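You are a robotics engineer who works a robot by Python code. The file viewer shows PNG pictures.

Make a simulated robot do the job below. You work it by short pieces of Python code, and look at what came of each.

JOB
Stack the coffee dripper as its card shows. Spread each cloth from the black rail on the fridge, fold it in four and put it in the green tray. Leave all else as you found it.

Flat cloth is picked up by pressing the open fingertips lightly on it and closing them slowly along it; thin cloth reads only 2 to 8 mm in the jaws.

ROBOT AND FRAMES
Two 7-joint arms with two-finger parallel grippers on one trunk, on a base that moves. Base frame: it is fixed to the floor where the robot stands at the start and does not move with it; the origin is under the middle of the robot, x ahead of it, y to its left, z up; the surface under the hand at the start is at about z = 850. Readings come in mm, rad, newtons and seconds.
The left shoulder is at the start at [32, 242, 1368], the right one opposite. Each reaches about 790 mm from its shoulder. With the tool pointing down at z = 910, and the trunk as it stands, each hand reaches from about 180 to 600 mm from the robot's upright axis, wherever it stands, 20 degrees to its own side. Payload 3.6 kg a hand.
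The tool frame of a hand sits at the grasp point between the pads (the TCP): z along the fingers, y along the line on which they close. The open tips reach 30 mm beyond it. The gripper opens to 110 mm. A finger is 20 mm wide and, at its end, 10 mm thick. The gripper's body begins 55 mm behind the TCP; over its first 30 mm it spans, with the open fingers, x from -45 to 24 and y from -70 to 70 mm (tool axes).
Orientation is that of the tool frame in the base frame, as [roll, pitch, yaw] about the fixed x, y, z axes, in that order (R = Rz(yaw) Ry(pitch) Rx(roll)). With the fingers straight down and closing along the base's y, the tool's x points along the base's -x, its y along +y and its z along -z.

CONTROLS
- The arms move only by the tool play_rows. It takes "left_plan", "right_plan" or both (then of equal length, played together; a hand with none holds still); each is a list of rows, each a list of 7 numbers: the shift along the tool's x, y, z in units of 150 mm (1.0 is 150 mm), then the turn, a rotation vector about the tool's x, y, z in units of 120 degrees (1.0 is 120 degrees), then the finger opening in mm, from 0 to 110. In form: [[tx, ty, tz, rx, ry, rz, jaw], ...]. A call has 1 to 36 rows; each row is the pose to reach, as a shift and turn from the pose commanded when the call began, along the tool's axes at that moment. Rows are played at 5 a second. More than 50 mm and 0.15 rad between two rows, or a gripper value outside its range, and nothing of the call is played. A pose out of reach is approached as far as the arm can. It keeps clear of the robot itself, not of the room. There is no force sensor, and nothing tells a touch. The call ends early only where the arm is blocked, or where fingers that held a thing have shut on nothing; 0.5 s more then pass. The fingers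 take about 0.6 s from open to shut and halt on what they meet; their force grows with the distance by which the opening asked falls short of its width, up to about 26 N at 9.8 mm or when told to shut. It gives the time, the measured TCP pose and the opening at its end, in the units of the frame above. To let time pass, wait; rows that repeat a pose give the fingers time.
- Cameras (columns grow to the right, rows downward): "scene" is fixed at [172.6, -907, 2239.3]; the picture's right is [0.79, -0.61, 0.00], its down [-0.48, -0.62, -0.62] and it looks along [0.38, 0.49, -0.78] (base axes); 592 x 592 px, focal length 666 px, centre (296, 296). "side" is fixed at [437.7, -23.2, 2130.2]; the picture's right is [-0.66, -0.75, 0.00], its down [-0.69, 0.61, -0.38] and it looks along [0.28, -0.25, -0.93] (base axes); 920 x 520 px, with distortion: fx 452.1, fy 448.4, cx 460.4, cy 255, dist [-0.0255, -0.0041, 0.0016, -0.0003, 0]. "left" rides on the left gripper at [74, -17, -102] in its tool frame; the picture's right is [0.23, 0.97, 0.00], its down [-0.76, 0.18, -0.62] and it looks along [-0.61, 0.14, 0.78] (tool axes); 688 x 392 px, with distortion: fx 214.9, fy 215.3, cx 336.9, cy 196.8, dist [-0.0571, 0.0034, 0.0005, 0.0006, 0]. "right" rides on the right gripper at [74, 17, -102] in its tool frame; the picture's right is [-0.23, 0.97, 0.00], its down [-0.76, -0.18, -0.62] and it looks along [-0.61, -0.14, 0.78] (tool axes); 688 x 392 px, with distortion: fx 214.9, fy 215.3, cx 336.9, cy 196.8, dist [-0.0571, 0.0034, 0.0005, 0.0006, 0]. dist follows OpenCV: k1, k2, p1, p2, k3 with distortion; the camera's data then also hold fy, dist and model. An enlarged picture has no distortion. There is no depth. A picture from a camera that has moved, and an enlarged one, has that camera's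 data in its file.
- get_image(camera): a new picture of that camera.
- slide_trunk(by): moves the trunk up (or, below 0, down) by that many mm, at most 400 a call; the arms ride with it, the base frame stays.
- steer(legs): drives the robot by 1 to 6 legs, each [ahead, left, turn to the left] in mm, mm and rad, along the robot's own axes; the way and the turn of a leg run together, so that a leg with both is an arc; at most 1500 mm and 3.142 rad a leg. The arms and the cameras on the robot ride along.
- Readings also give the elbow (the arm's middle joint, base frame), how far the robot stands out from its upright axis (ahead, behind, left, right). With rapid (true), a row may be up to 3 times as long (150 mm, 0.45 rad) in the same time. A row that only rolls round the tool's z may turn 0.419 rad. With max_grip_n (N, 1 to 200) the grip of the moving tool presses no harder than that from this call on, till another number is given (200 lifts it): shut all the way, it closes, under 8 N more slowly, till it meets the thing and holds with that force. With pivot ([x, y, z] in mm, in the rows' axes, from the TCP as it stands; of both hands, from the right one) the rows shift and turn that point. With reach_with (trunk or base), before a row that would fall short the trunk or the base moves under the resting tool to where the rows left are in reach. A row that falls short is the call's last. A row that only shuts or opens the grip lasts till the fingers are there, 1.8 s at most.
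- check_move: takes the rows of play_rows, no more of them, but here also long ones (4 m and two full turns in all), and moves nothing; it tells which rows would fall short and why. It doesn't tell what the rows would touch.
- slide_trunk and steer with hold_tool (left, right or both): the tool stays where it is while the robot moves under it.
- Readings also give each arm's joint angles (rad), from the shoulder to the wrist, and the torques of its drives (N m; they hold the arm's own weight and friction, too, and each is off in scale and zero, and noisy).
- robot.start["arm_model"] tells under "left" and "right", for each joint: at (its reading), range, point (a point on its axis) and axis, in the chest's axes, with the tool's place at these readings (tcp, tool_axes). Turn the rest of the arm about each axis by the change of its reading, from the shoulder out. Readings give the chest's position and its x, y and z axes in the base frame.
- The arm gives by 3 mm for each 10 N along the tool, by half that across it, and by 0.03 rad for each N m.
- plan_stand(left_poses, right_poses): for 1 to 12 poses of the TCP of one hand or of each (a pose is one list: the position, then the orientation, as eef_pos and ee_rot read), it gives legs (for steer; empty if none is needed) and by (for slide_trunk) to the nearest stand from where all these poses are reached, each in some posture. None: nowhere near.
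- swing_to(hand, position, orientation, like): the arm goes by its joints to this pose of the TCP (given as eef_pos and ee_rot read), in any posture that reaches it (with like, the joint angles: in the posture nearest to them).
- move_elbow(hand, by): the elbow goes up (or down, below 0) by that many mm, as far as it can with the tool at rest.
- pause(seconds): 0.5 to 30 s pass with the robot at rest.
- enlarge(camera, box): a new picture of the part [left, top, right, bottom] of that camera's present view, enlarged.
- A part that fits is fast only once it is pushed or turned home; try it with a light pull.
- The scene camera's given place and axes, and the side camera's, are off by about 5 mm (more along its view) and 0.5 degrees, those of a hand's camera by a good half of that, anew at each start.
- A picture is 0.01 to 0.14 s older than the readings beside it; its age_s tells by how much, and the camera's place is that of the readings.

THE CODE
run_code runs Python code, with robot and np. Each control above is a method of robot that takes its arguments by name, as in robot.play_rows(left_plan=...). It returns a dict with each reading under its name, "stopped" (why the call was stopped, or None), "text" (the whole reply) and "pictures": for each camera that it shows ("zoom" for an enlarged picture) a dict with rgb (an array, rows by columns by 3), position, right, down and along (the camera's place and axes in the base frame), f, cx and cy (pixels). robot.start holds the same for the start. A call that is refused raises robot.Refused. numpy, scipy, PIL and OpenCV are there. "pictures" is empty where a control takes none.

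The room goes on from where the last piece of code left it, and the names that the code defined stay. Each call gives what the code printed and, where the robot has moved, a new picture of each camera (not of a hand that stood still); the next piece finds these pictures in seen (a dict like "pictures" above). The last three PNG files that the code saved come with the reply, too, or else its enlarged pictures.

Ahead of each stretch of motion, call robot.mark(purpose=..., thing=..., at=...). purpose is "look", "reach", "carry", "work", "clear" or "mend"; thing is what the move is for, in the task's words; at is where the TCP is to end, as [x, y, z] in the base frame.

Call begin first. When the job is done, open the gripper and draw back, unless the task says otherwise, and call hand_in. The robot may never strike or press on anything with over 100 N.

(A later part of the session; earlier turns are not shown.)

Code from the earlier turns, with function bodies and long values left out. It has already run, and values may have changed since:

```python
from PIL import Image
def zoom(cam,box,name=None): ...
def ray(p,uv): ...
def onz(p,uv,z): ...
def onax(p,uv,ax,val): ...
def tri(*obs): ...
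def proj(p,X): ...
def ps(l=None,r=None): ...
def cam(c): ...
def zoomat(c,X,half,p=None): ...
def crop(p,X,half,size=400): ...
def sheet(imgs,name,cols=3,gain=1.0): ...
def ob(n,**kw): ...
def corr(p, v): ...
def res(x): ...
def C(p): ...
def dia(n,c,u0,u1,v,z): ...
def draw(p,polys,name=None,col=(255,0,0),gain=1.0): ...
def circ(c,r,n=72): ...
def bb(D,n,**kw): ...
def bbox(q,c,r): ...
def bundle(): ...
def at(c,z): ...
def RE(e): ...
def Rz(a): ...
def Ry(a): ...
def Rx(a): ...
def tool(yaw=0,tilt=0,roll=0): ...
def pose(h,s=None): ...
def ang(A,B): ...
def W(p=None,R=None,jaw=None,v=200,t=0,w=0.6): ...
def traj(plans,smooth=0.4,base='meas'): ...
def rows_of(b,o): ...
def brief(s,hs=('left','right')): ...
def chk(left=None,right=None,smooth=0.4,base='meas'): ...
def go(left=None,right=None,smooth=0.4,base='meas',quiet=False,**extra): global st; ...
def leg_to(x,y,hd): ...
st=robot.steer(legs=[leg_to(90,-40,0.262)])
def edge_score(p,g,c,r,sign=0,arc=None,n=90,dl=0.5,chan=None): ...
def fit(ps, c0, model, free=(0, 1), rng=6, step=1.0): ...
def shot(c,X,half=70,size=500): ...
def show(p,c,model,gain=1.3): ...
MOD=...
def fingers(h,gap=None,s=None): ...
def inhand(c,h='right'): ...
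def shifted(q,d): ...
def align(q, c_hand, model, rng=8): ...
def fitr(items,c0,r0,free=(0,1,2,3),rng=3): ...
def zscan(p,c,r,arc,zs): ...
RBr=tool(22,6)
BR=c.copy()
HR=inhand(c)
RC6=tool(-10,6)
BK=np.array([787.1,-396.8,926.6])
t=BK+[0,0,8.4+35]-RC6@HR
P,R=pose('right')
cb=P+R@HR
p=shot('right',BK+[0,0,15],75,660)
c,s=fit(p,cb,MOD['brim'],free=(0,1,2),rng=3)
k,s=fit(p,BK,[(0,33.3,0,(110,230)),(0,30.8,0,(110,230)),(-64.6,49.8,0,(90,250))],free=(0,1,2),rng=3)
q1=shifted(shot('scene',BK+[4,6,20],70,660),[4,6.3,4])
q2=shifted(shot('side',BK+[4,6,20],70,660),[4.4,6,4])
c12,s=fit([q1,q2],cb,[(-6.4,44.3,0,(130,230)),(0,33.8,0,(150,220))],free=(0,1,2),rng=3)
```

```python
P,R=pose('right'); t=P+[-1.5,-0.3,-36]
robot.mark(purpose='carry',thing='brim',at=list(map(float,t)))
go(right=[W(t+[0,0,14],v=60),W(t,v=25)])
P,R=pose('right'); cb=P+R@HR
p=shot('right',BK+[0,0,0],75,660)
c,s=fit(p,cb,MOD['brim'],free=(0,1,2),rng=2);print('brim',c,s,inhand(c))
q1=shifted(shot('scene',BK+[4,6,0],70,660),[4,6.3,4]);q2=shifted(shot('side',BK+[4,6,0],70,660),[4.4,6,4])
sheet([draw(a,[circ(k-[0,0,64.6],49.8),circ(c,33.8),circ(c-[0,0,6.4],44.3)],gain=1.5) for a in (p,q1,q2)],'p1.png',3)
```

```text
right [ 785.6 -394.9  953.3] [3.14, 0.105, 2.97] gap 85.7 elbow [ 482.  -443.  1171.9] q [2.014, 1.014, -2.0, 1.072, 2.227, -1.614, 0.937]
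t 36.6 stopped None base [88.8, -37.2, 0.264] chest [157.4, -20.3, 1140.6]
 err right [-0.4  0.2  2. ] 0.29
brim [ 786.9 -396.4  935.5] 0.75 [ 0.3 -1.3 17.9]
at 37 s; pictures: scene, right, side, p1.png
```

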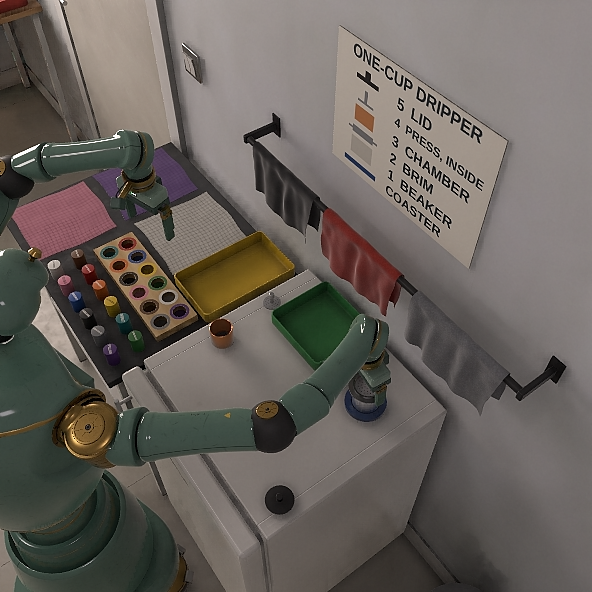

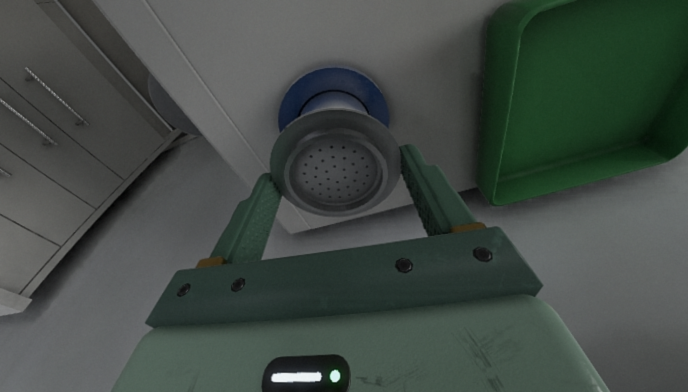

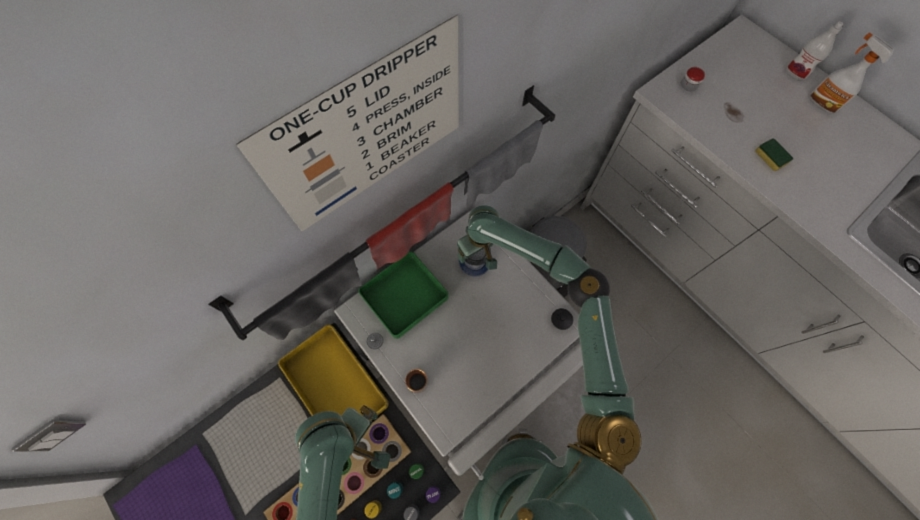

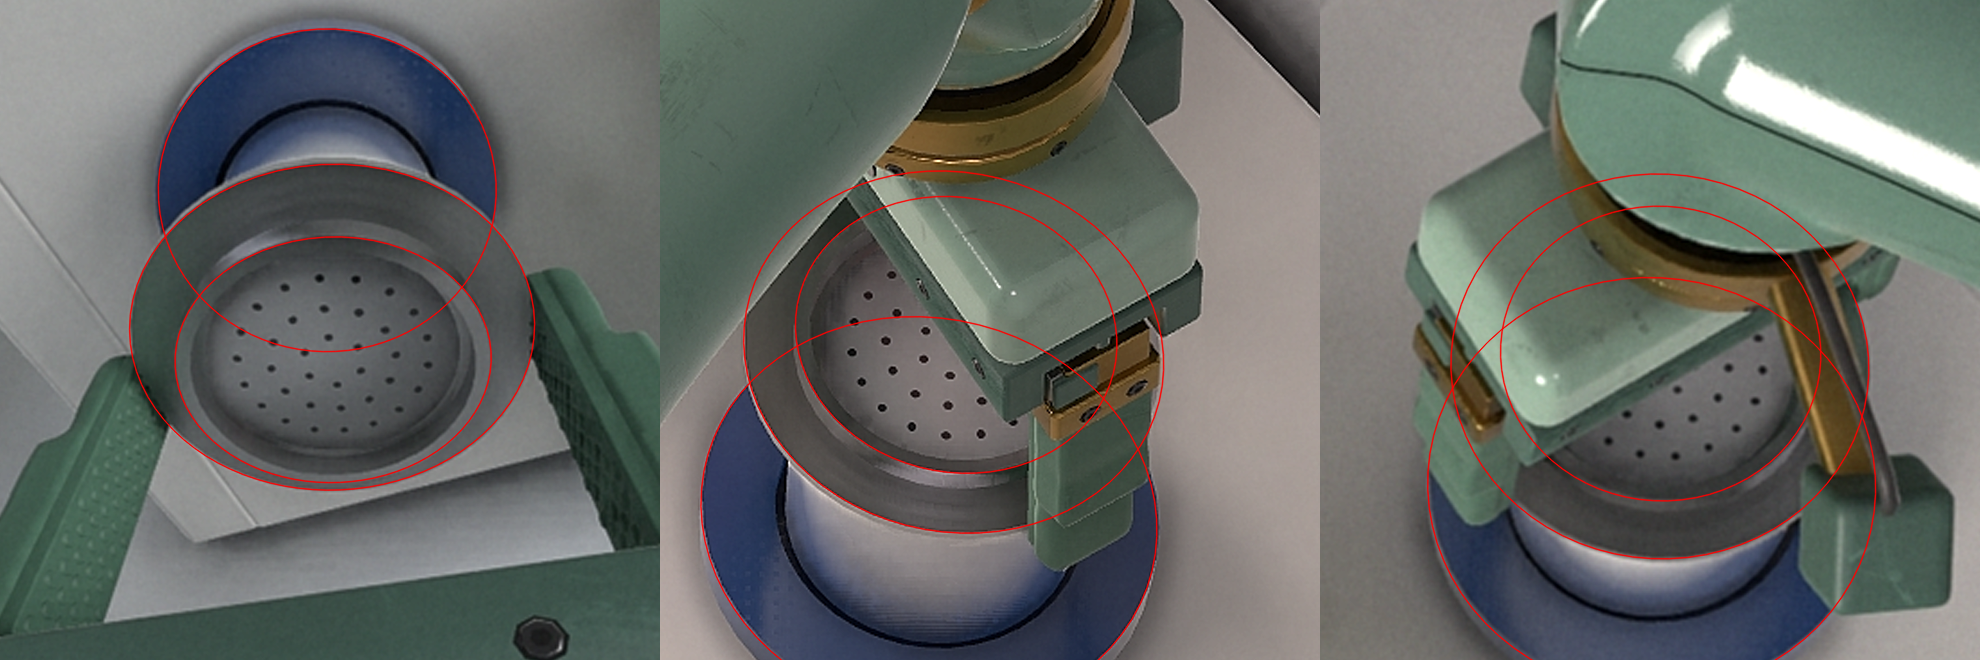

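```python
BRS=c.copy()
P,R=pose('right')
robot.mark(purpose='clear',thing='brim',at=[778,-392,995])
go(right=[W(P,jaw=104,t=0.3)],smooth=0.1,base='cmd',quiet=True)
RCh=tool(15,10)
robot.mark(purpose='reach',thing='chamber',at=[628,-29,897])
go(right=[W(P+[-5,1,42],v=110),W([730,-290,1000],v=220),W([626,-31,955],RCh,84,v=220)])
p=shot('right',[630,-29,885],60,660)
c,s=fit(p,[630,-29,903.5],MOD['chamber'],free=(0,1,2),rng=5);print(c,s); CH=c.copy()
xb,s=fitr([(p,(130,260))],c-[0,0,50],28,free=(2,3),rng=3);print(xb,s)
q1=shot('scene',BK+[4,6,0],70,660);q2=shot('side',BK+[4,6,0],70,660)
c12,s=fit([q1,q2],BRS+[4,6,4],MOD['brim'],free=(0,1,2),rng=2);print('brim fixed',c12,s)
sheet([draw(p,[circ(c,29),circ(c,27),circ(xb,xb[3])],gain=1.4),show(q1,c12,MOD['brim']),show(q2,c12,MOD['brim'])],'p1.png',3)
```

```text
right [625.5 -30.8 955.8] [-3.14, 0.176, -2.883] gap 84.7 elbow [ 535.  -312.1 1219.9] q [2.108, 0.543, -1.983, 1.838, 2.042, -1.449, 1.677]
t 40.6 stopped None base [88.8, -37.2, 0.264] chest [158.3, -20.1, 1139.7]
 err right [-0.5  0.2  0.8] 0.23
[629.6 -30.6 902.6] 0.93
[629.6 -30.6 852.2  28.5] 0.6378626662856
brim fixed [ 790.4 -390.8  939.7] 0.56
at 41 s; pictures: scene, right, side, p1.png
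```

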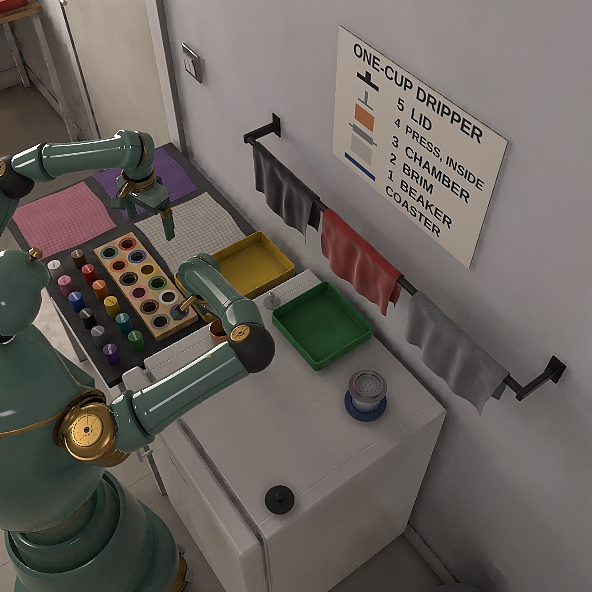

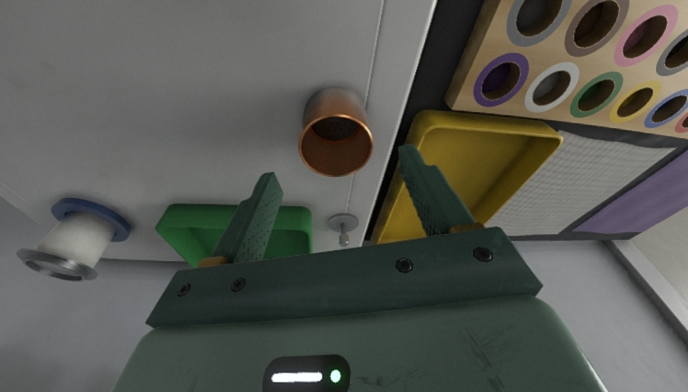

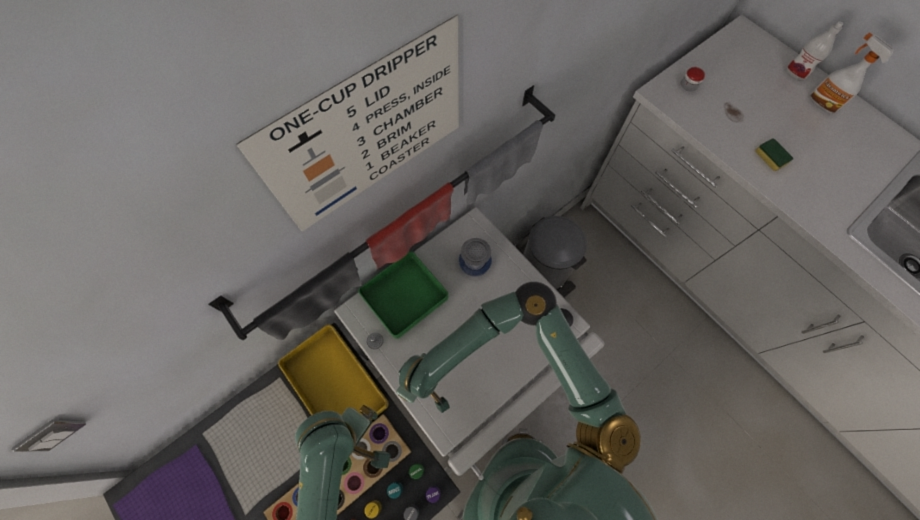

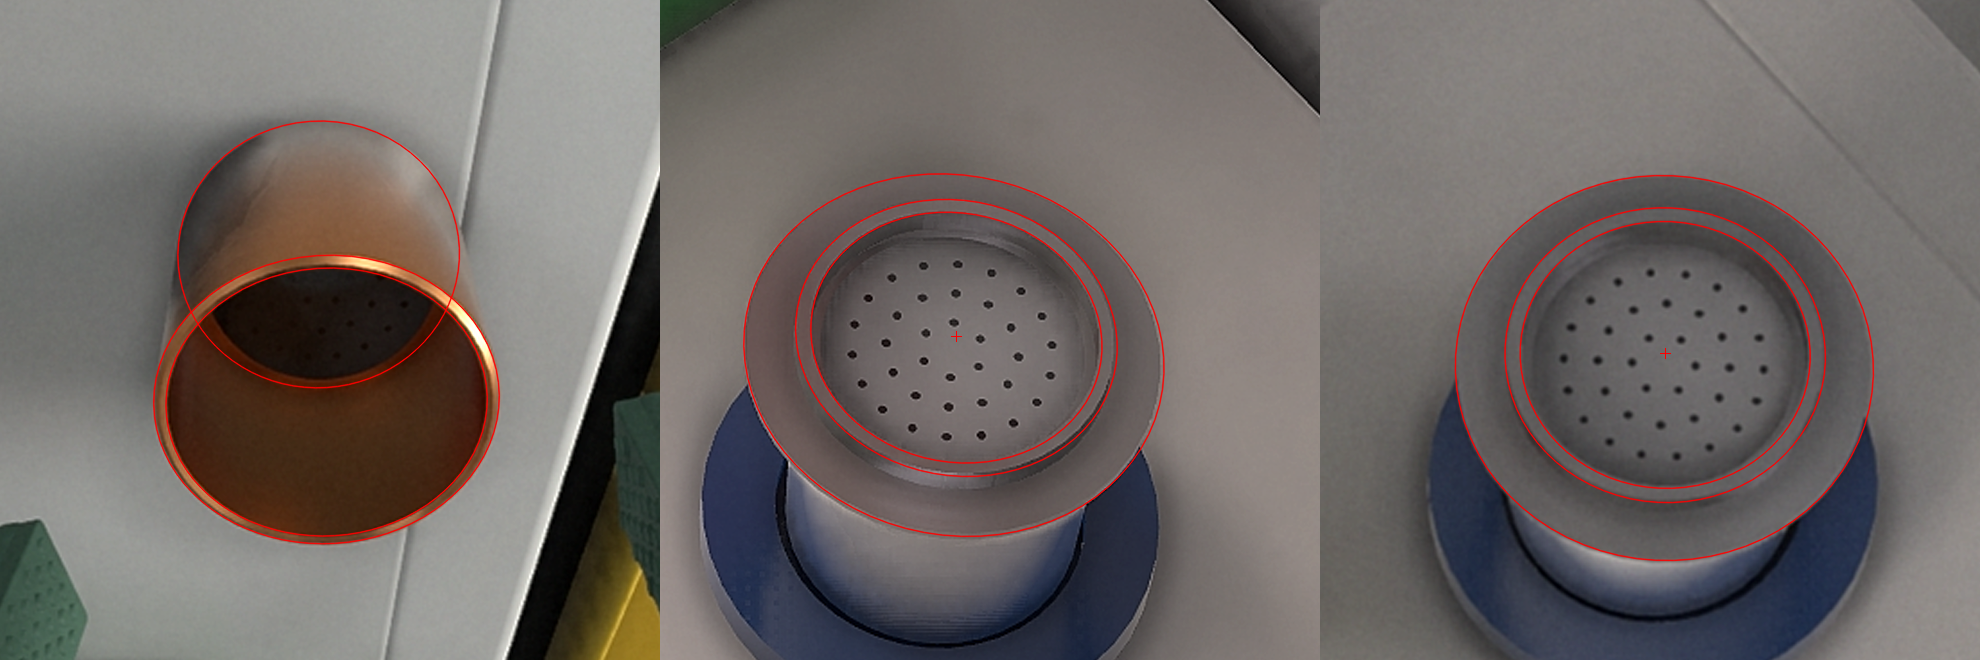

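```python
t=np.array([CH[0],CH[1],885.0])-RCh@np.array([0,0,12.0])
go(right=[W(t+[0,0,35],RCh,v=110),W(t,jaw=76,v=80)],quiet=True)
go(right=[W(jaw=0,t=0.2)],smooth=0)
p=shot('right',CH-[0,0,20],60,660)
c,s=fit(p,CH,MOD['chamber'],free=(0,1,2),rng=2);print(c,s); HC=inhand(c); print(HC)
assert 52<st['right_finger_gap']<60
RC10=tool(-10,10); BRS=np.array([786.4,-396.8,935.6])
P,R=pose('right')
t=BRS+[0,0,-6.4+50.4+38]-RC10@HC
robot.mark(purpose='carry',thing='chamber',at=list(map(float,t-[0,0,38])))
go(right=[W(P+[3,-8,60],v=120),W([730,-300,1015],v=200),W(t,RC10,v=130)])
P,R=pose('right'); cb=P+R@HC
p=shot('right',BRS+[0,0,25],75,660)
c,s=fit(p,cb,MOD['chamber'],free=(0,1,2),rng=2);print('chamber',c,s,inhand(c))
k,s=fit(p,BRS,[(0,33.8,0,(110,230)),(0,30.6,0,(110,230)),(-6.4,44.3,0,(90,250))],free=(0,1,2),rng=3);print('brim',k,s)
q1=shifted(shot('scene',BRS+[4,6,30],70,660),[4,6.3,4]);q2=shifted(shot('side',BRS+[4,6,30],70,660),[4.4,6,4])
x,s=fitr([(p,(115,225)),(q1,(155,250)),(q2,(120,200))],c-[0,0,50.4],28.5,rng=2);print('bottom',x,s)
sheet([draw(a,[circ(k,30.6),circ(k-[0,0,6.4],44.3),circ(c,29),circ(x,x[3])],gain=1.5) for a in (p,q1,q2)],'p1.png',3)
```

```text
right [627.9 -31.6 896.8] [3.138, 0.178, -2.876] gap 55.7 elbow [ 542.9 -308.1 1184.1] q [1.979, 0.534, -2.012, 1.819, 1.876, -1.358, 1.674]
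t 43.6 stopped None base [88.8, -37.2, 0.264] chest [158.3, -20.1, 1139.7]
 err right [-0.5 -0.5  0.5] 0.41
[629.  -32.4 902.5] 0.8
[-1.9 -1.  -5.5]
right [ 785.9 -395.6 1012. ] [3.141, 0.167, 2.965] gap 55.7 elbow [ 471.1 -452.1 1194.1] q [2.159, 1.042, -2.009, 1.136, 2.227, -1.707, 1.018]
t 47.1 stopped None base [88.8, -37.2, 0.264] chest [158.4, -20.4, 1140.1]
 err right [0.2 0.  0.1] 0.45
chamber [ 786.8 -397.2 1017. ] 0.83 [-2.  -1.5 -4.7]
brim [ 787.7 -396.7  933.4] 0.72
bottom [ 786.6 -397.3  966.8   28.7] 0.7843388920685017
at 47 s; pictures: scene, right, side, p1.png
```

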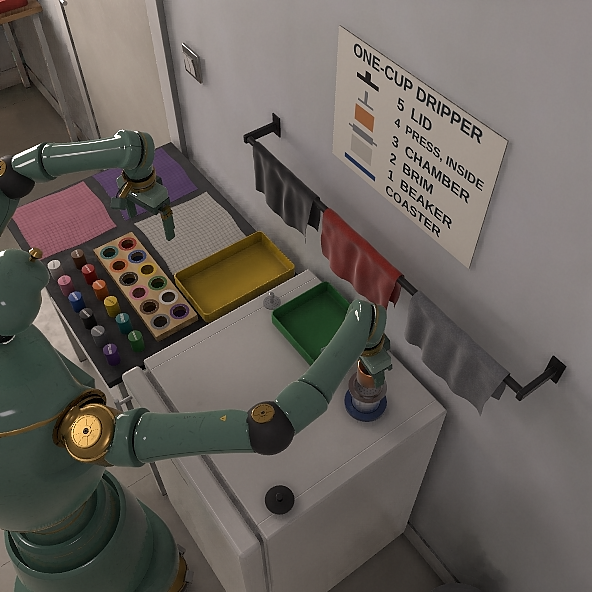

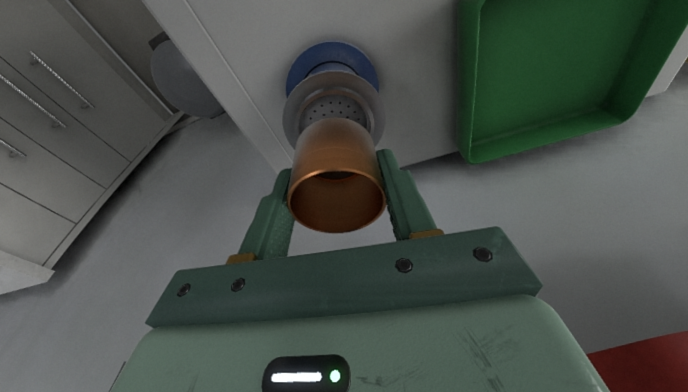

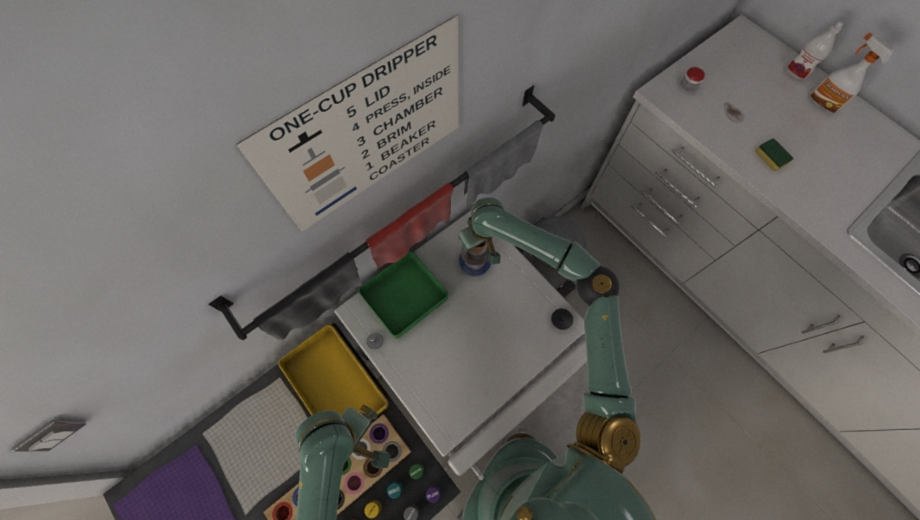

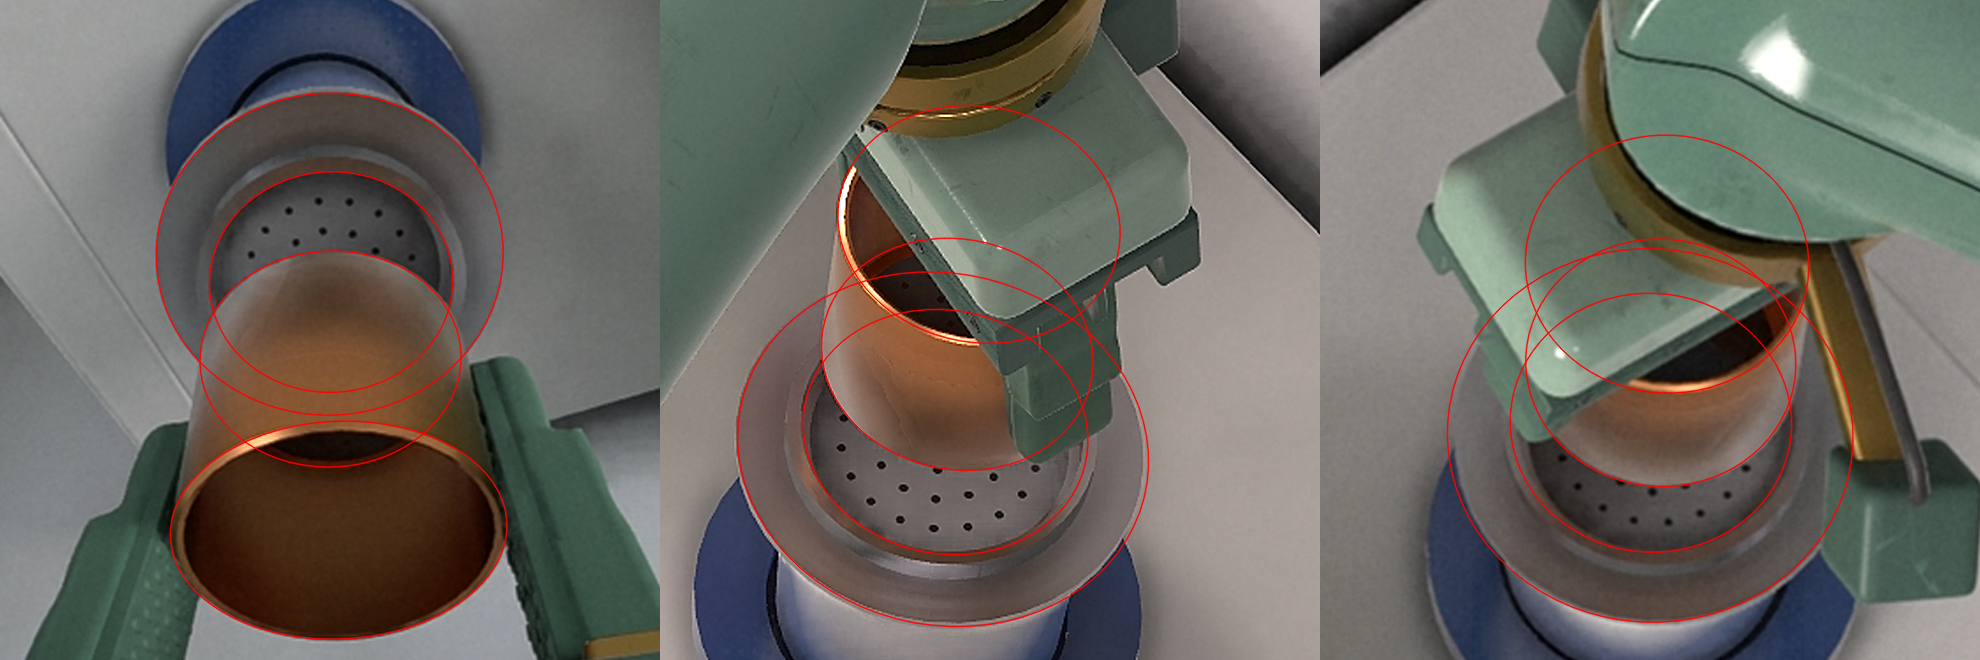

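```python
HC=inhand(c)
P,R=pose('right'); t=P+[0.2,0.5,-38.5]
go(right=[W(t+[0,0,15],v=60),W(t,v=25)])
P,R=pose('right'); cb=P+R@HC
p=shot('right',BRS+[0,0,15],65,660)
c,s=fit(p,cb,MOD['chamber'],free=(0,1,2),rng=2);print('chamber',c,s,inhand(c))
q1=shifted(shot('scene',BRS+[4,6,15],60,660),[4,6.3,4]);q2=shifted(shot('side',BRS+[4,6,15],60,660),[4.4,6,4])
sheet([draw(a,[circ(BRS-[0,0,6.4],44.3),circ(c,29)],gain=1.5) for a in (p,q1,q2)],'p1.png',3)
```

```text
right [ 786.2 -394.9  976.1] [-3.137, 0.171, 2.967] gap 55.7 elbow [ 473. -453. 1180.] q [2.079, 1.052, -2.0, 1.154, 2.166, -1.607, 0.99]
t 48.6 stopped None base [88.8, -37.2, 0.264] chest [157.4, -20.3, 1140.3]
 err right [0.1 0.2 2.6] 0.38
chamber [ 787.4 -396.4  981.4] 0.85 [-2.3 -1.3 -4.9]
at 49 s; pictures: scene, right, side, p1.png
```

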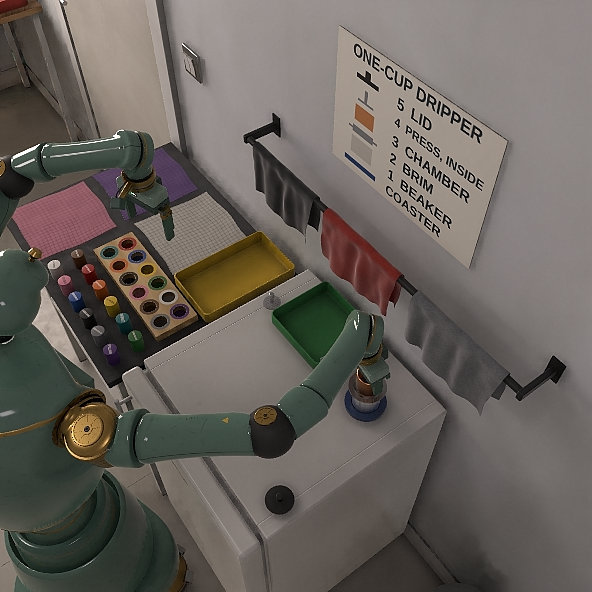

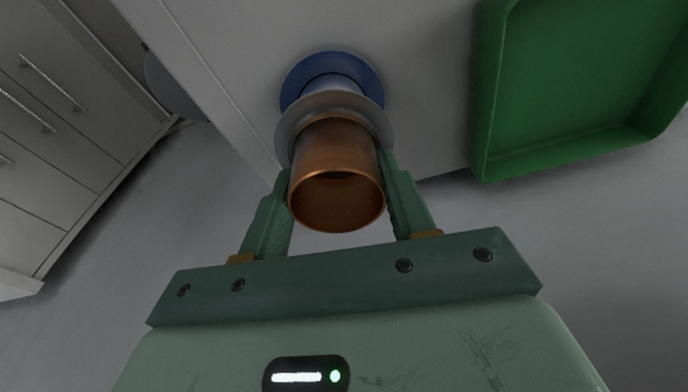

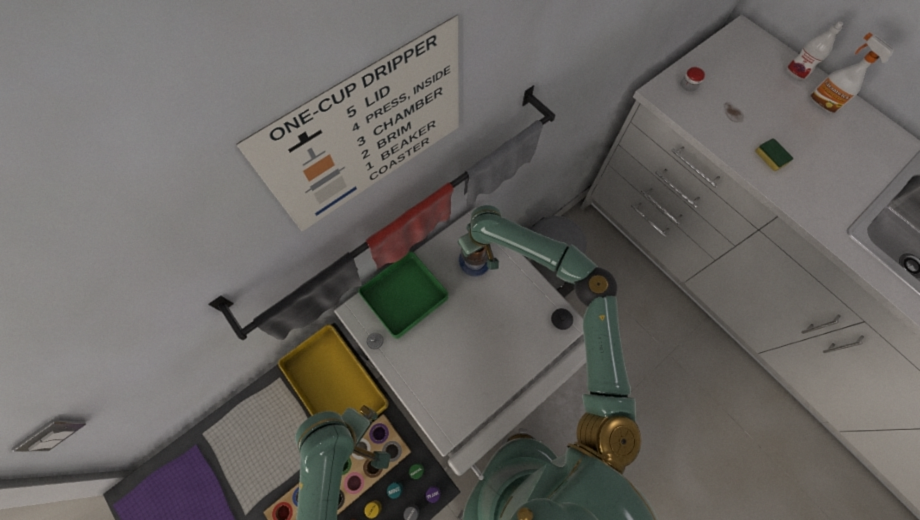

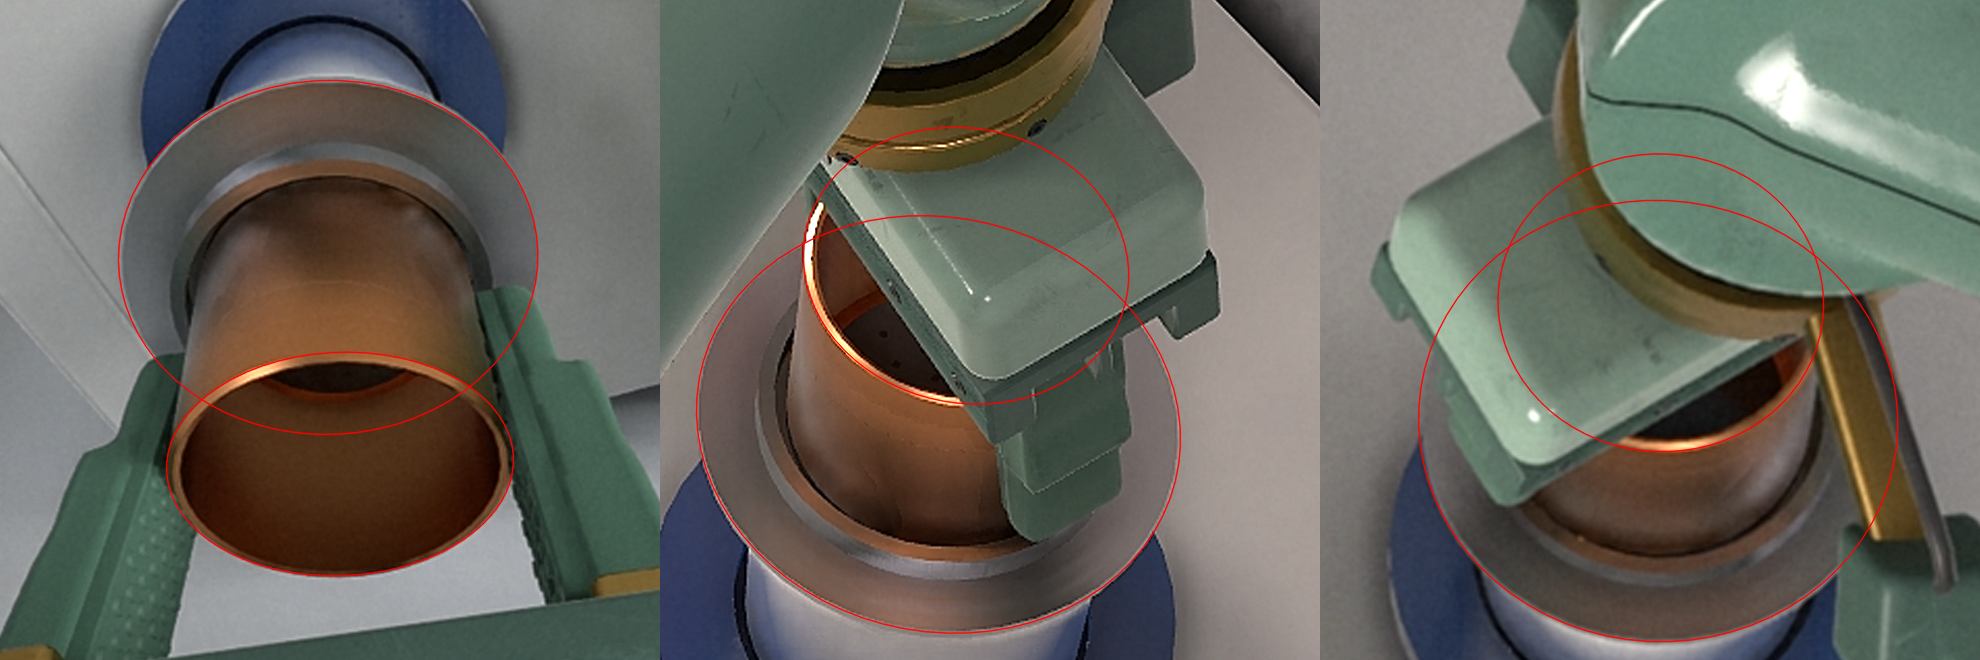

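```python
CHS=c.copy()
P,R=pose('right')
robot.mark(purpose='clear',thing='chamber',at=[778,-393,1026])
go(right=[W(P,jaw=76,t=0.3)],smooth=0.1,base='cmd',quiet=True)
RP=tool(15,10)
pl=[W(P+[-8,1,52],v=110),W([750,-300,1028],v=200),W([792,-16,955],RP,38,v=220)]
chk(right=pl+[W([797,-14,908])])
robot.mark(purpose='reach',thing='press',at=[797,-14,908])
go(right=pl)
p=shot('right',[800,-13,870],45,660)
c,s=fit(p,[800,-14,854],[(0,23.2),(34.7,6.2)],free=(0,1,2),rng=5);print(c,s); PR=c.copy()
q1=shot('scene',CHS+[4,6,-15],60,660);q2=shot('side',CHS+[4,6,-15],60,660)
c12,s=fit([q1,q2],CHS+[4,6,3],MOD['chamber'],free=(0,1,2),rng=2);print('chamber fixed',c12,s)
sheet([show(p,c,[(0,23.2),(34.7,6.2)]),show(q1,c12,MOD['chamber']),show(q2,c12,MOD['chamber'])],'p1.png',3)
```

```text
15 rows: every row is in reach
right [791.6 -15.4 954.1] [-3.14, 0.174, -2.885] gap 39.6 elbow [ 548.8 -221.2 1170. ] q [1.901, 0.262, -1.878, 0.892, 2.197, -1.552, 1.075]
t 52.8 stopped None base [88.8, -37.2, 0.264] chest [158.1, -20.2, 1140.5]
 err right [-0.4  0.6 -0.9] 0.33
[797.2 -16.3 854.1] 0.7
chamber fixed [ 791.3 -390.6  985.9] 0.87
at 53 s; pictures: scene, right, side, p1.png
```

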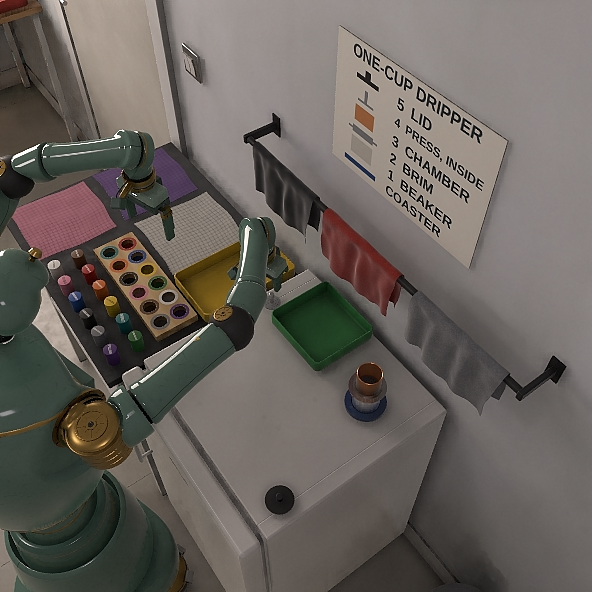

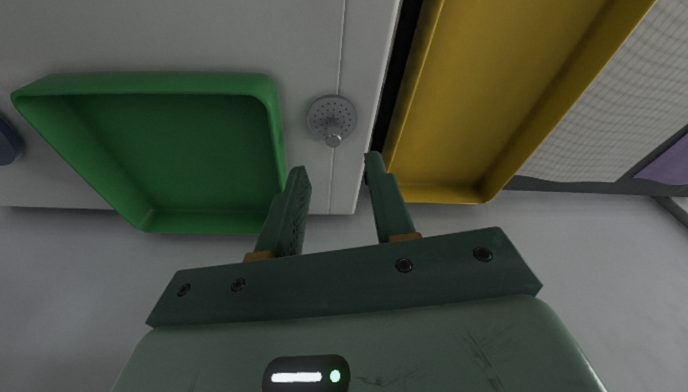

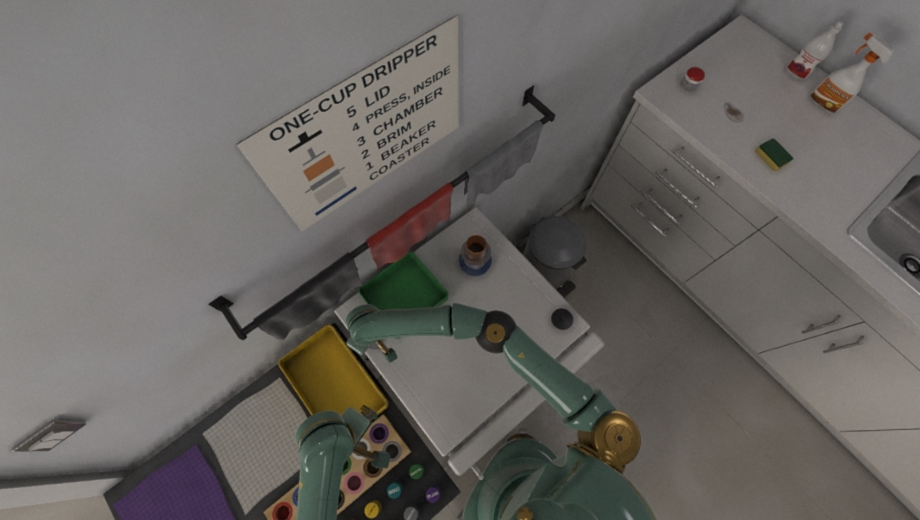

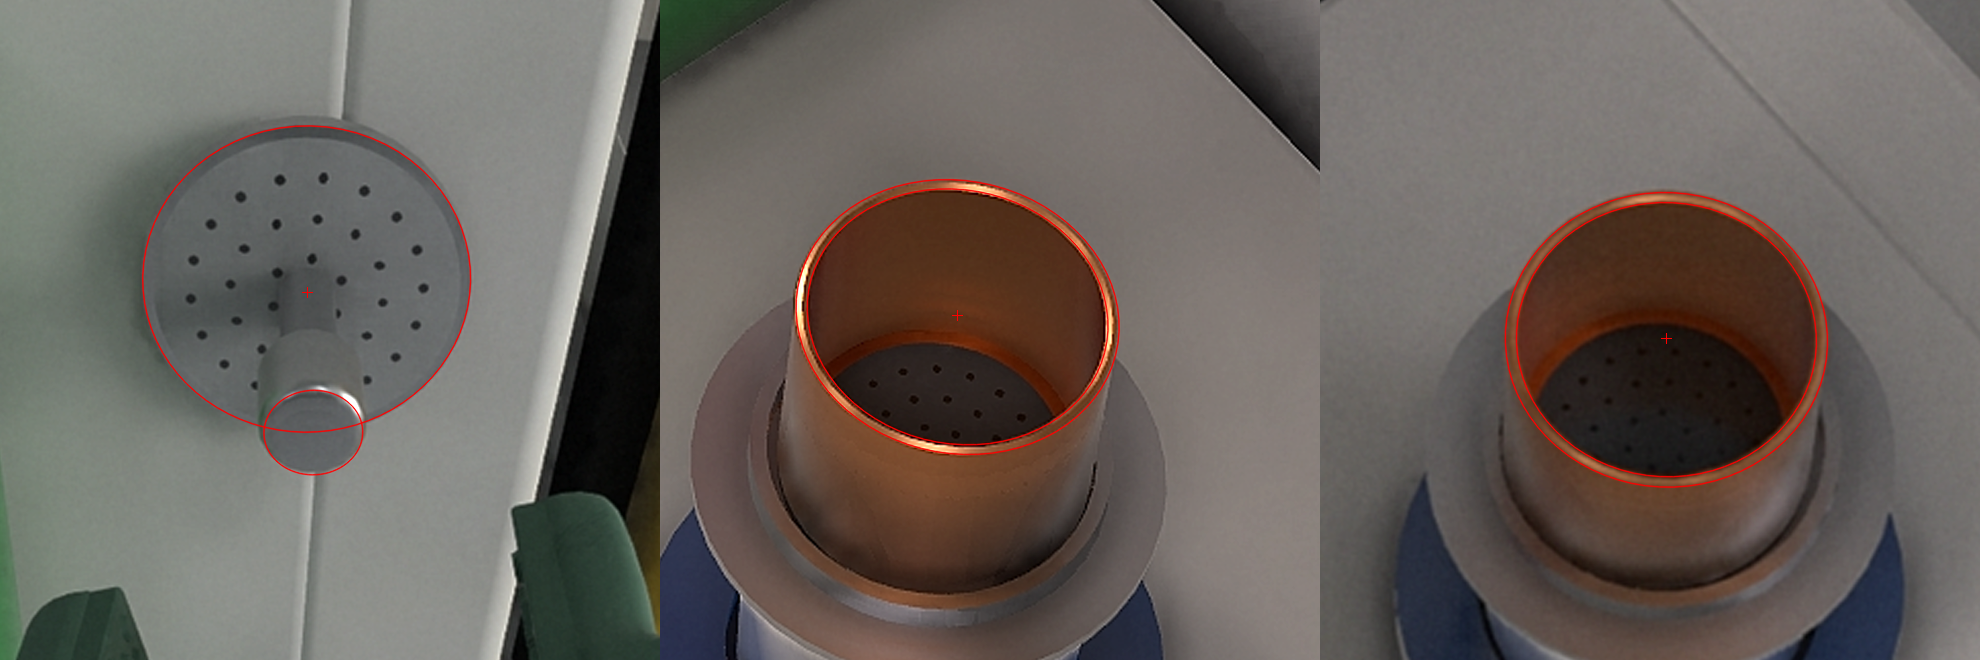

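```python
best=[]
for dz in (-46,-42,-38):
    best.append(fitr([(q1,(0,100)),(q2,(-110,30))],c12+[0,0,dz],24.5,free=(2,3),rng=2.5))
print(best)
xf=max(best,key=lambda a:a[1])[0]
print('knob bottom',fitr([(p,(140,250))],PR+[0,0,20],6.9,free=(2,),rng=4))
sheet([draw(a,[circ(xf,xf[3])],gain=2) for a in (q1,q2)],'p1.png',2)
t=np.array([PR[0],PR[1],PR[2]+34.7-6])-RP@np.array([1.0,0,24.0]); print(t)
go(right=[W(t+[0,0,20],RP,v=90),W(t,jaw=30,v=60)],quiet=True)
go(right=[W(jaw=0,t=0.2)],smooth=0)
p=shot('right',PR+[0,0,15],45,660)
MP=[(0,23.2,0,(80,280)),(34.7,6.2)]
c,s=fit(p,PR,MP,free=(0,1,2),rng=2);print(c,s); HP=inhand(c); print(HP)
Image.fromarray(show(p,c,MP)).save('p2.png')
```

```text
[(array([ 791.3, -390.6,  937.8,   24.2]), np.float64(0.7352295868702678)), (array([ 791.3, -390.6,  937.8,   24.2]), np.float64(0.7352296415087018)), (array([ 791.3, -390.6,  937.8,   24.2]), np.float64(0.7352177508630513))]
knob bottom (array([797.2, -16.3, 875.9,   6.9]), np.float64(0.4825597398931472))
[794.1 -17.1 906.6]
right [794.8 -17.2 907. ] [3.14, 0.173, -2.877] gap 12.0 elbow [ 551.1 -217.9 1141.9] q [1.808, 0.251, -1.871, 0.852, 2.124, -1.47, 1.019]
t 54.9 stopped None base [88.8, -37.2, 0.264] chest [158.1, -20.1, 1140.5]
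 err right [ 0.7 -0.   0.5] 0.0
[797.2 -17.5 852.9] 0.66
[ 7.1 -1.  53.7]
at 55 s; pictures: scene, right, side, p1.png, p2.png
```

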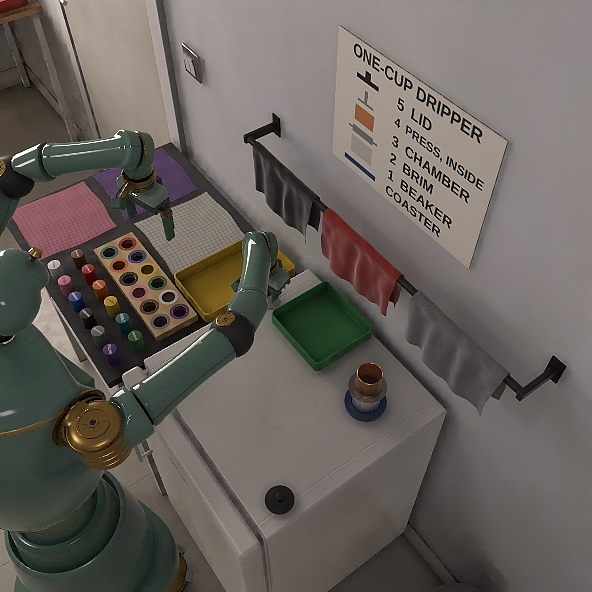

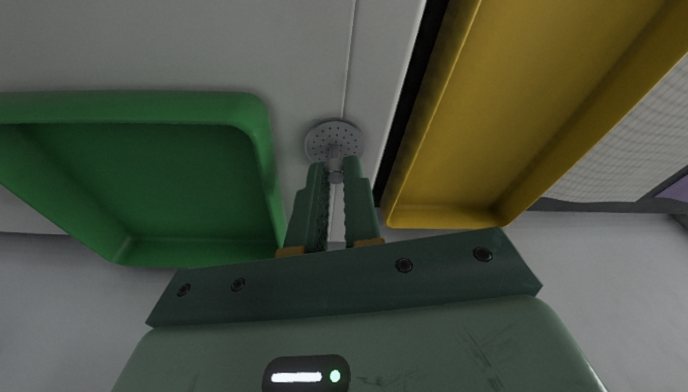

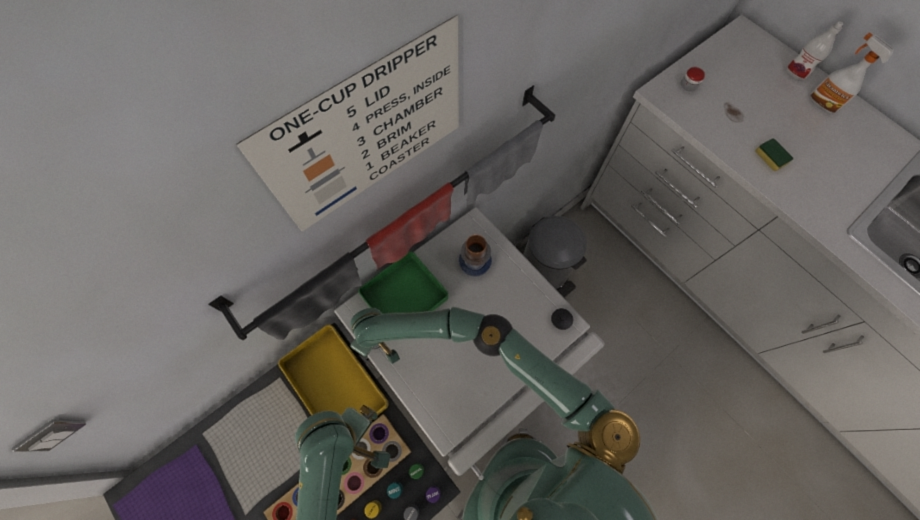

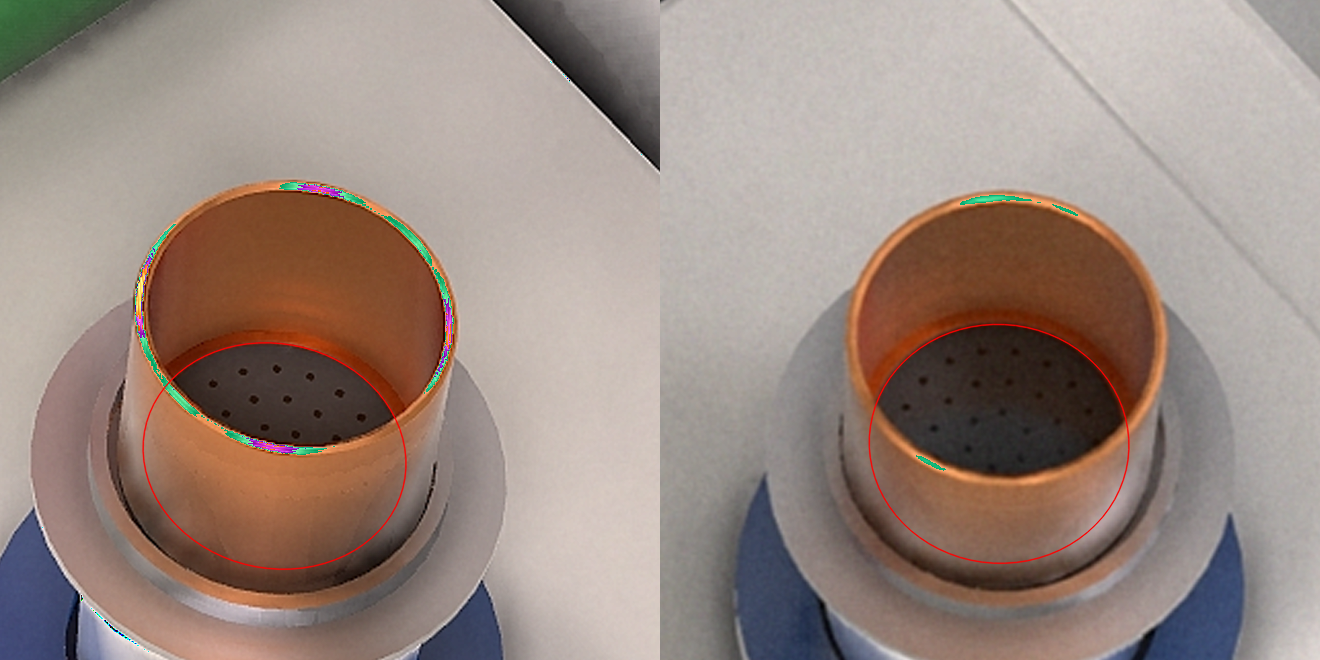

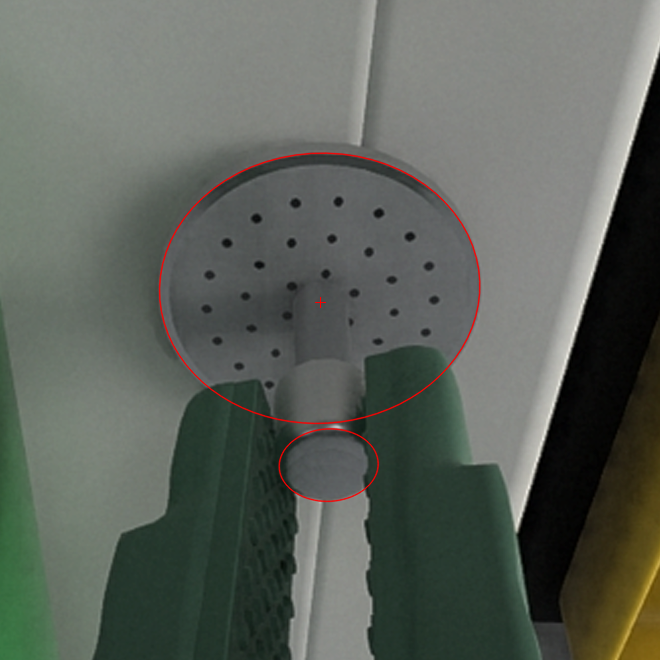

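```python
CHS=np.array([787.2,-396.7,981.7])
P,R=pose('right')
t=CHS+[0,0,22]-RC10@HP; print(t)
robot.mark(purpose='carry',thing='press',at=[float(t[0]),float(t[1]),990.0])
go(right=[W(P+[-8,0,70],v=120),W([750,-290,1062],v=200),W(t,RC10,v=130)])
P,R=pose('right'); cb=P+R@HP
p=shot('right',CHS+[0,0,15],55,660)
c,s=fit(p,cb,MP,free=(0,1,2),rng=2);print('press',c,s,inhand(c))
k,s=fit(p,CHS,[(0,29,0,(90,250)),(0,27,0,(90,250)),(-52.4,44.3,0,(90,250))],free=(0,1,2),rng=3);print('chamber',k,s)
q1=shifted(shot('scene',CHS+[4,6,15],55,660),[4,6.3,4]);q2=shifted(shot('side',CHS+[4,6,15],55,660),[4.4,6,4])
sheet([draw(a,[circ(k,29),circ(c,23.2)],gain=1.5) for a in (p,q1,q2)],'p1.png',3)
```

```text
[ 785.1 -395.3 1057.8]
right [ 784.7 -395.6 1058.2] [3.14, 0.18, 2.972] gap 12.0 elbow [ 469.1 -447.9 1209.9] q [2.232, 1.025, -1.983, 1.103, 2.281, -1.829, 1.045]
t 58.8 stopped None base [88.8, -37.2, 0.264] chest [158.0, -20.3, 1140.4]
 err right [-0.4 -0.3  0.4] 0.44
press [ 787.3 -397.  1004.2] 0.74 [ 6.9 -1.  53.6]
chamber [ 787.7 -395.4  982.3] 0.69
at 59 s; pictures: scene, right, side, p1.png
```

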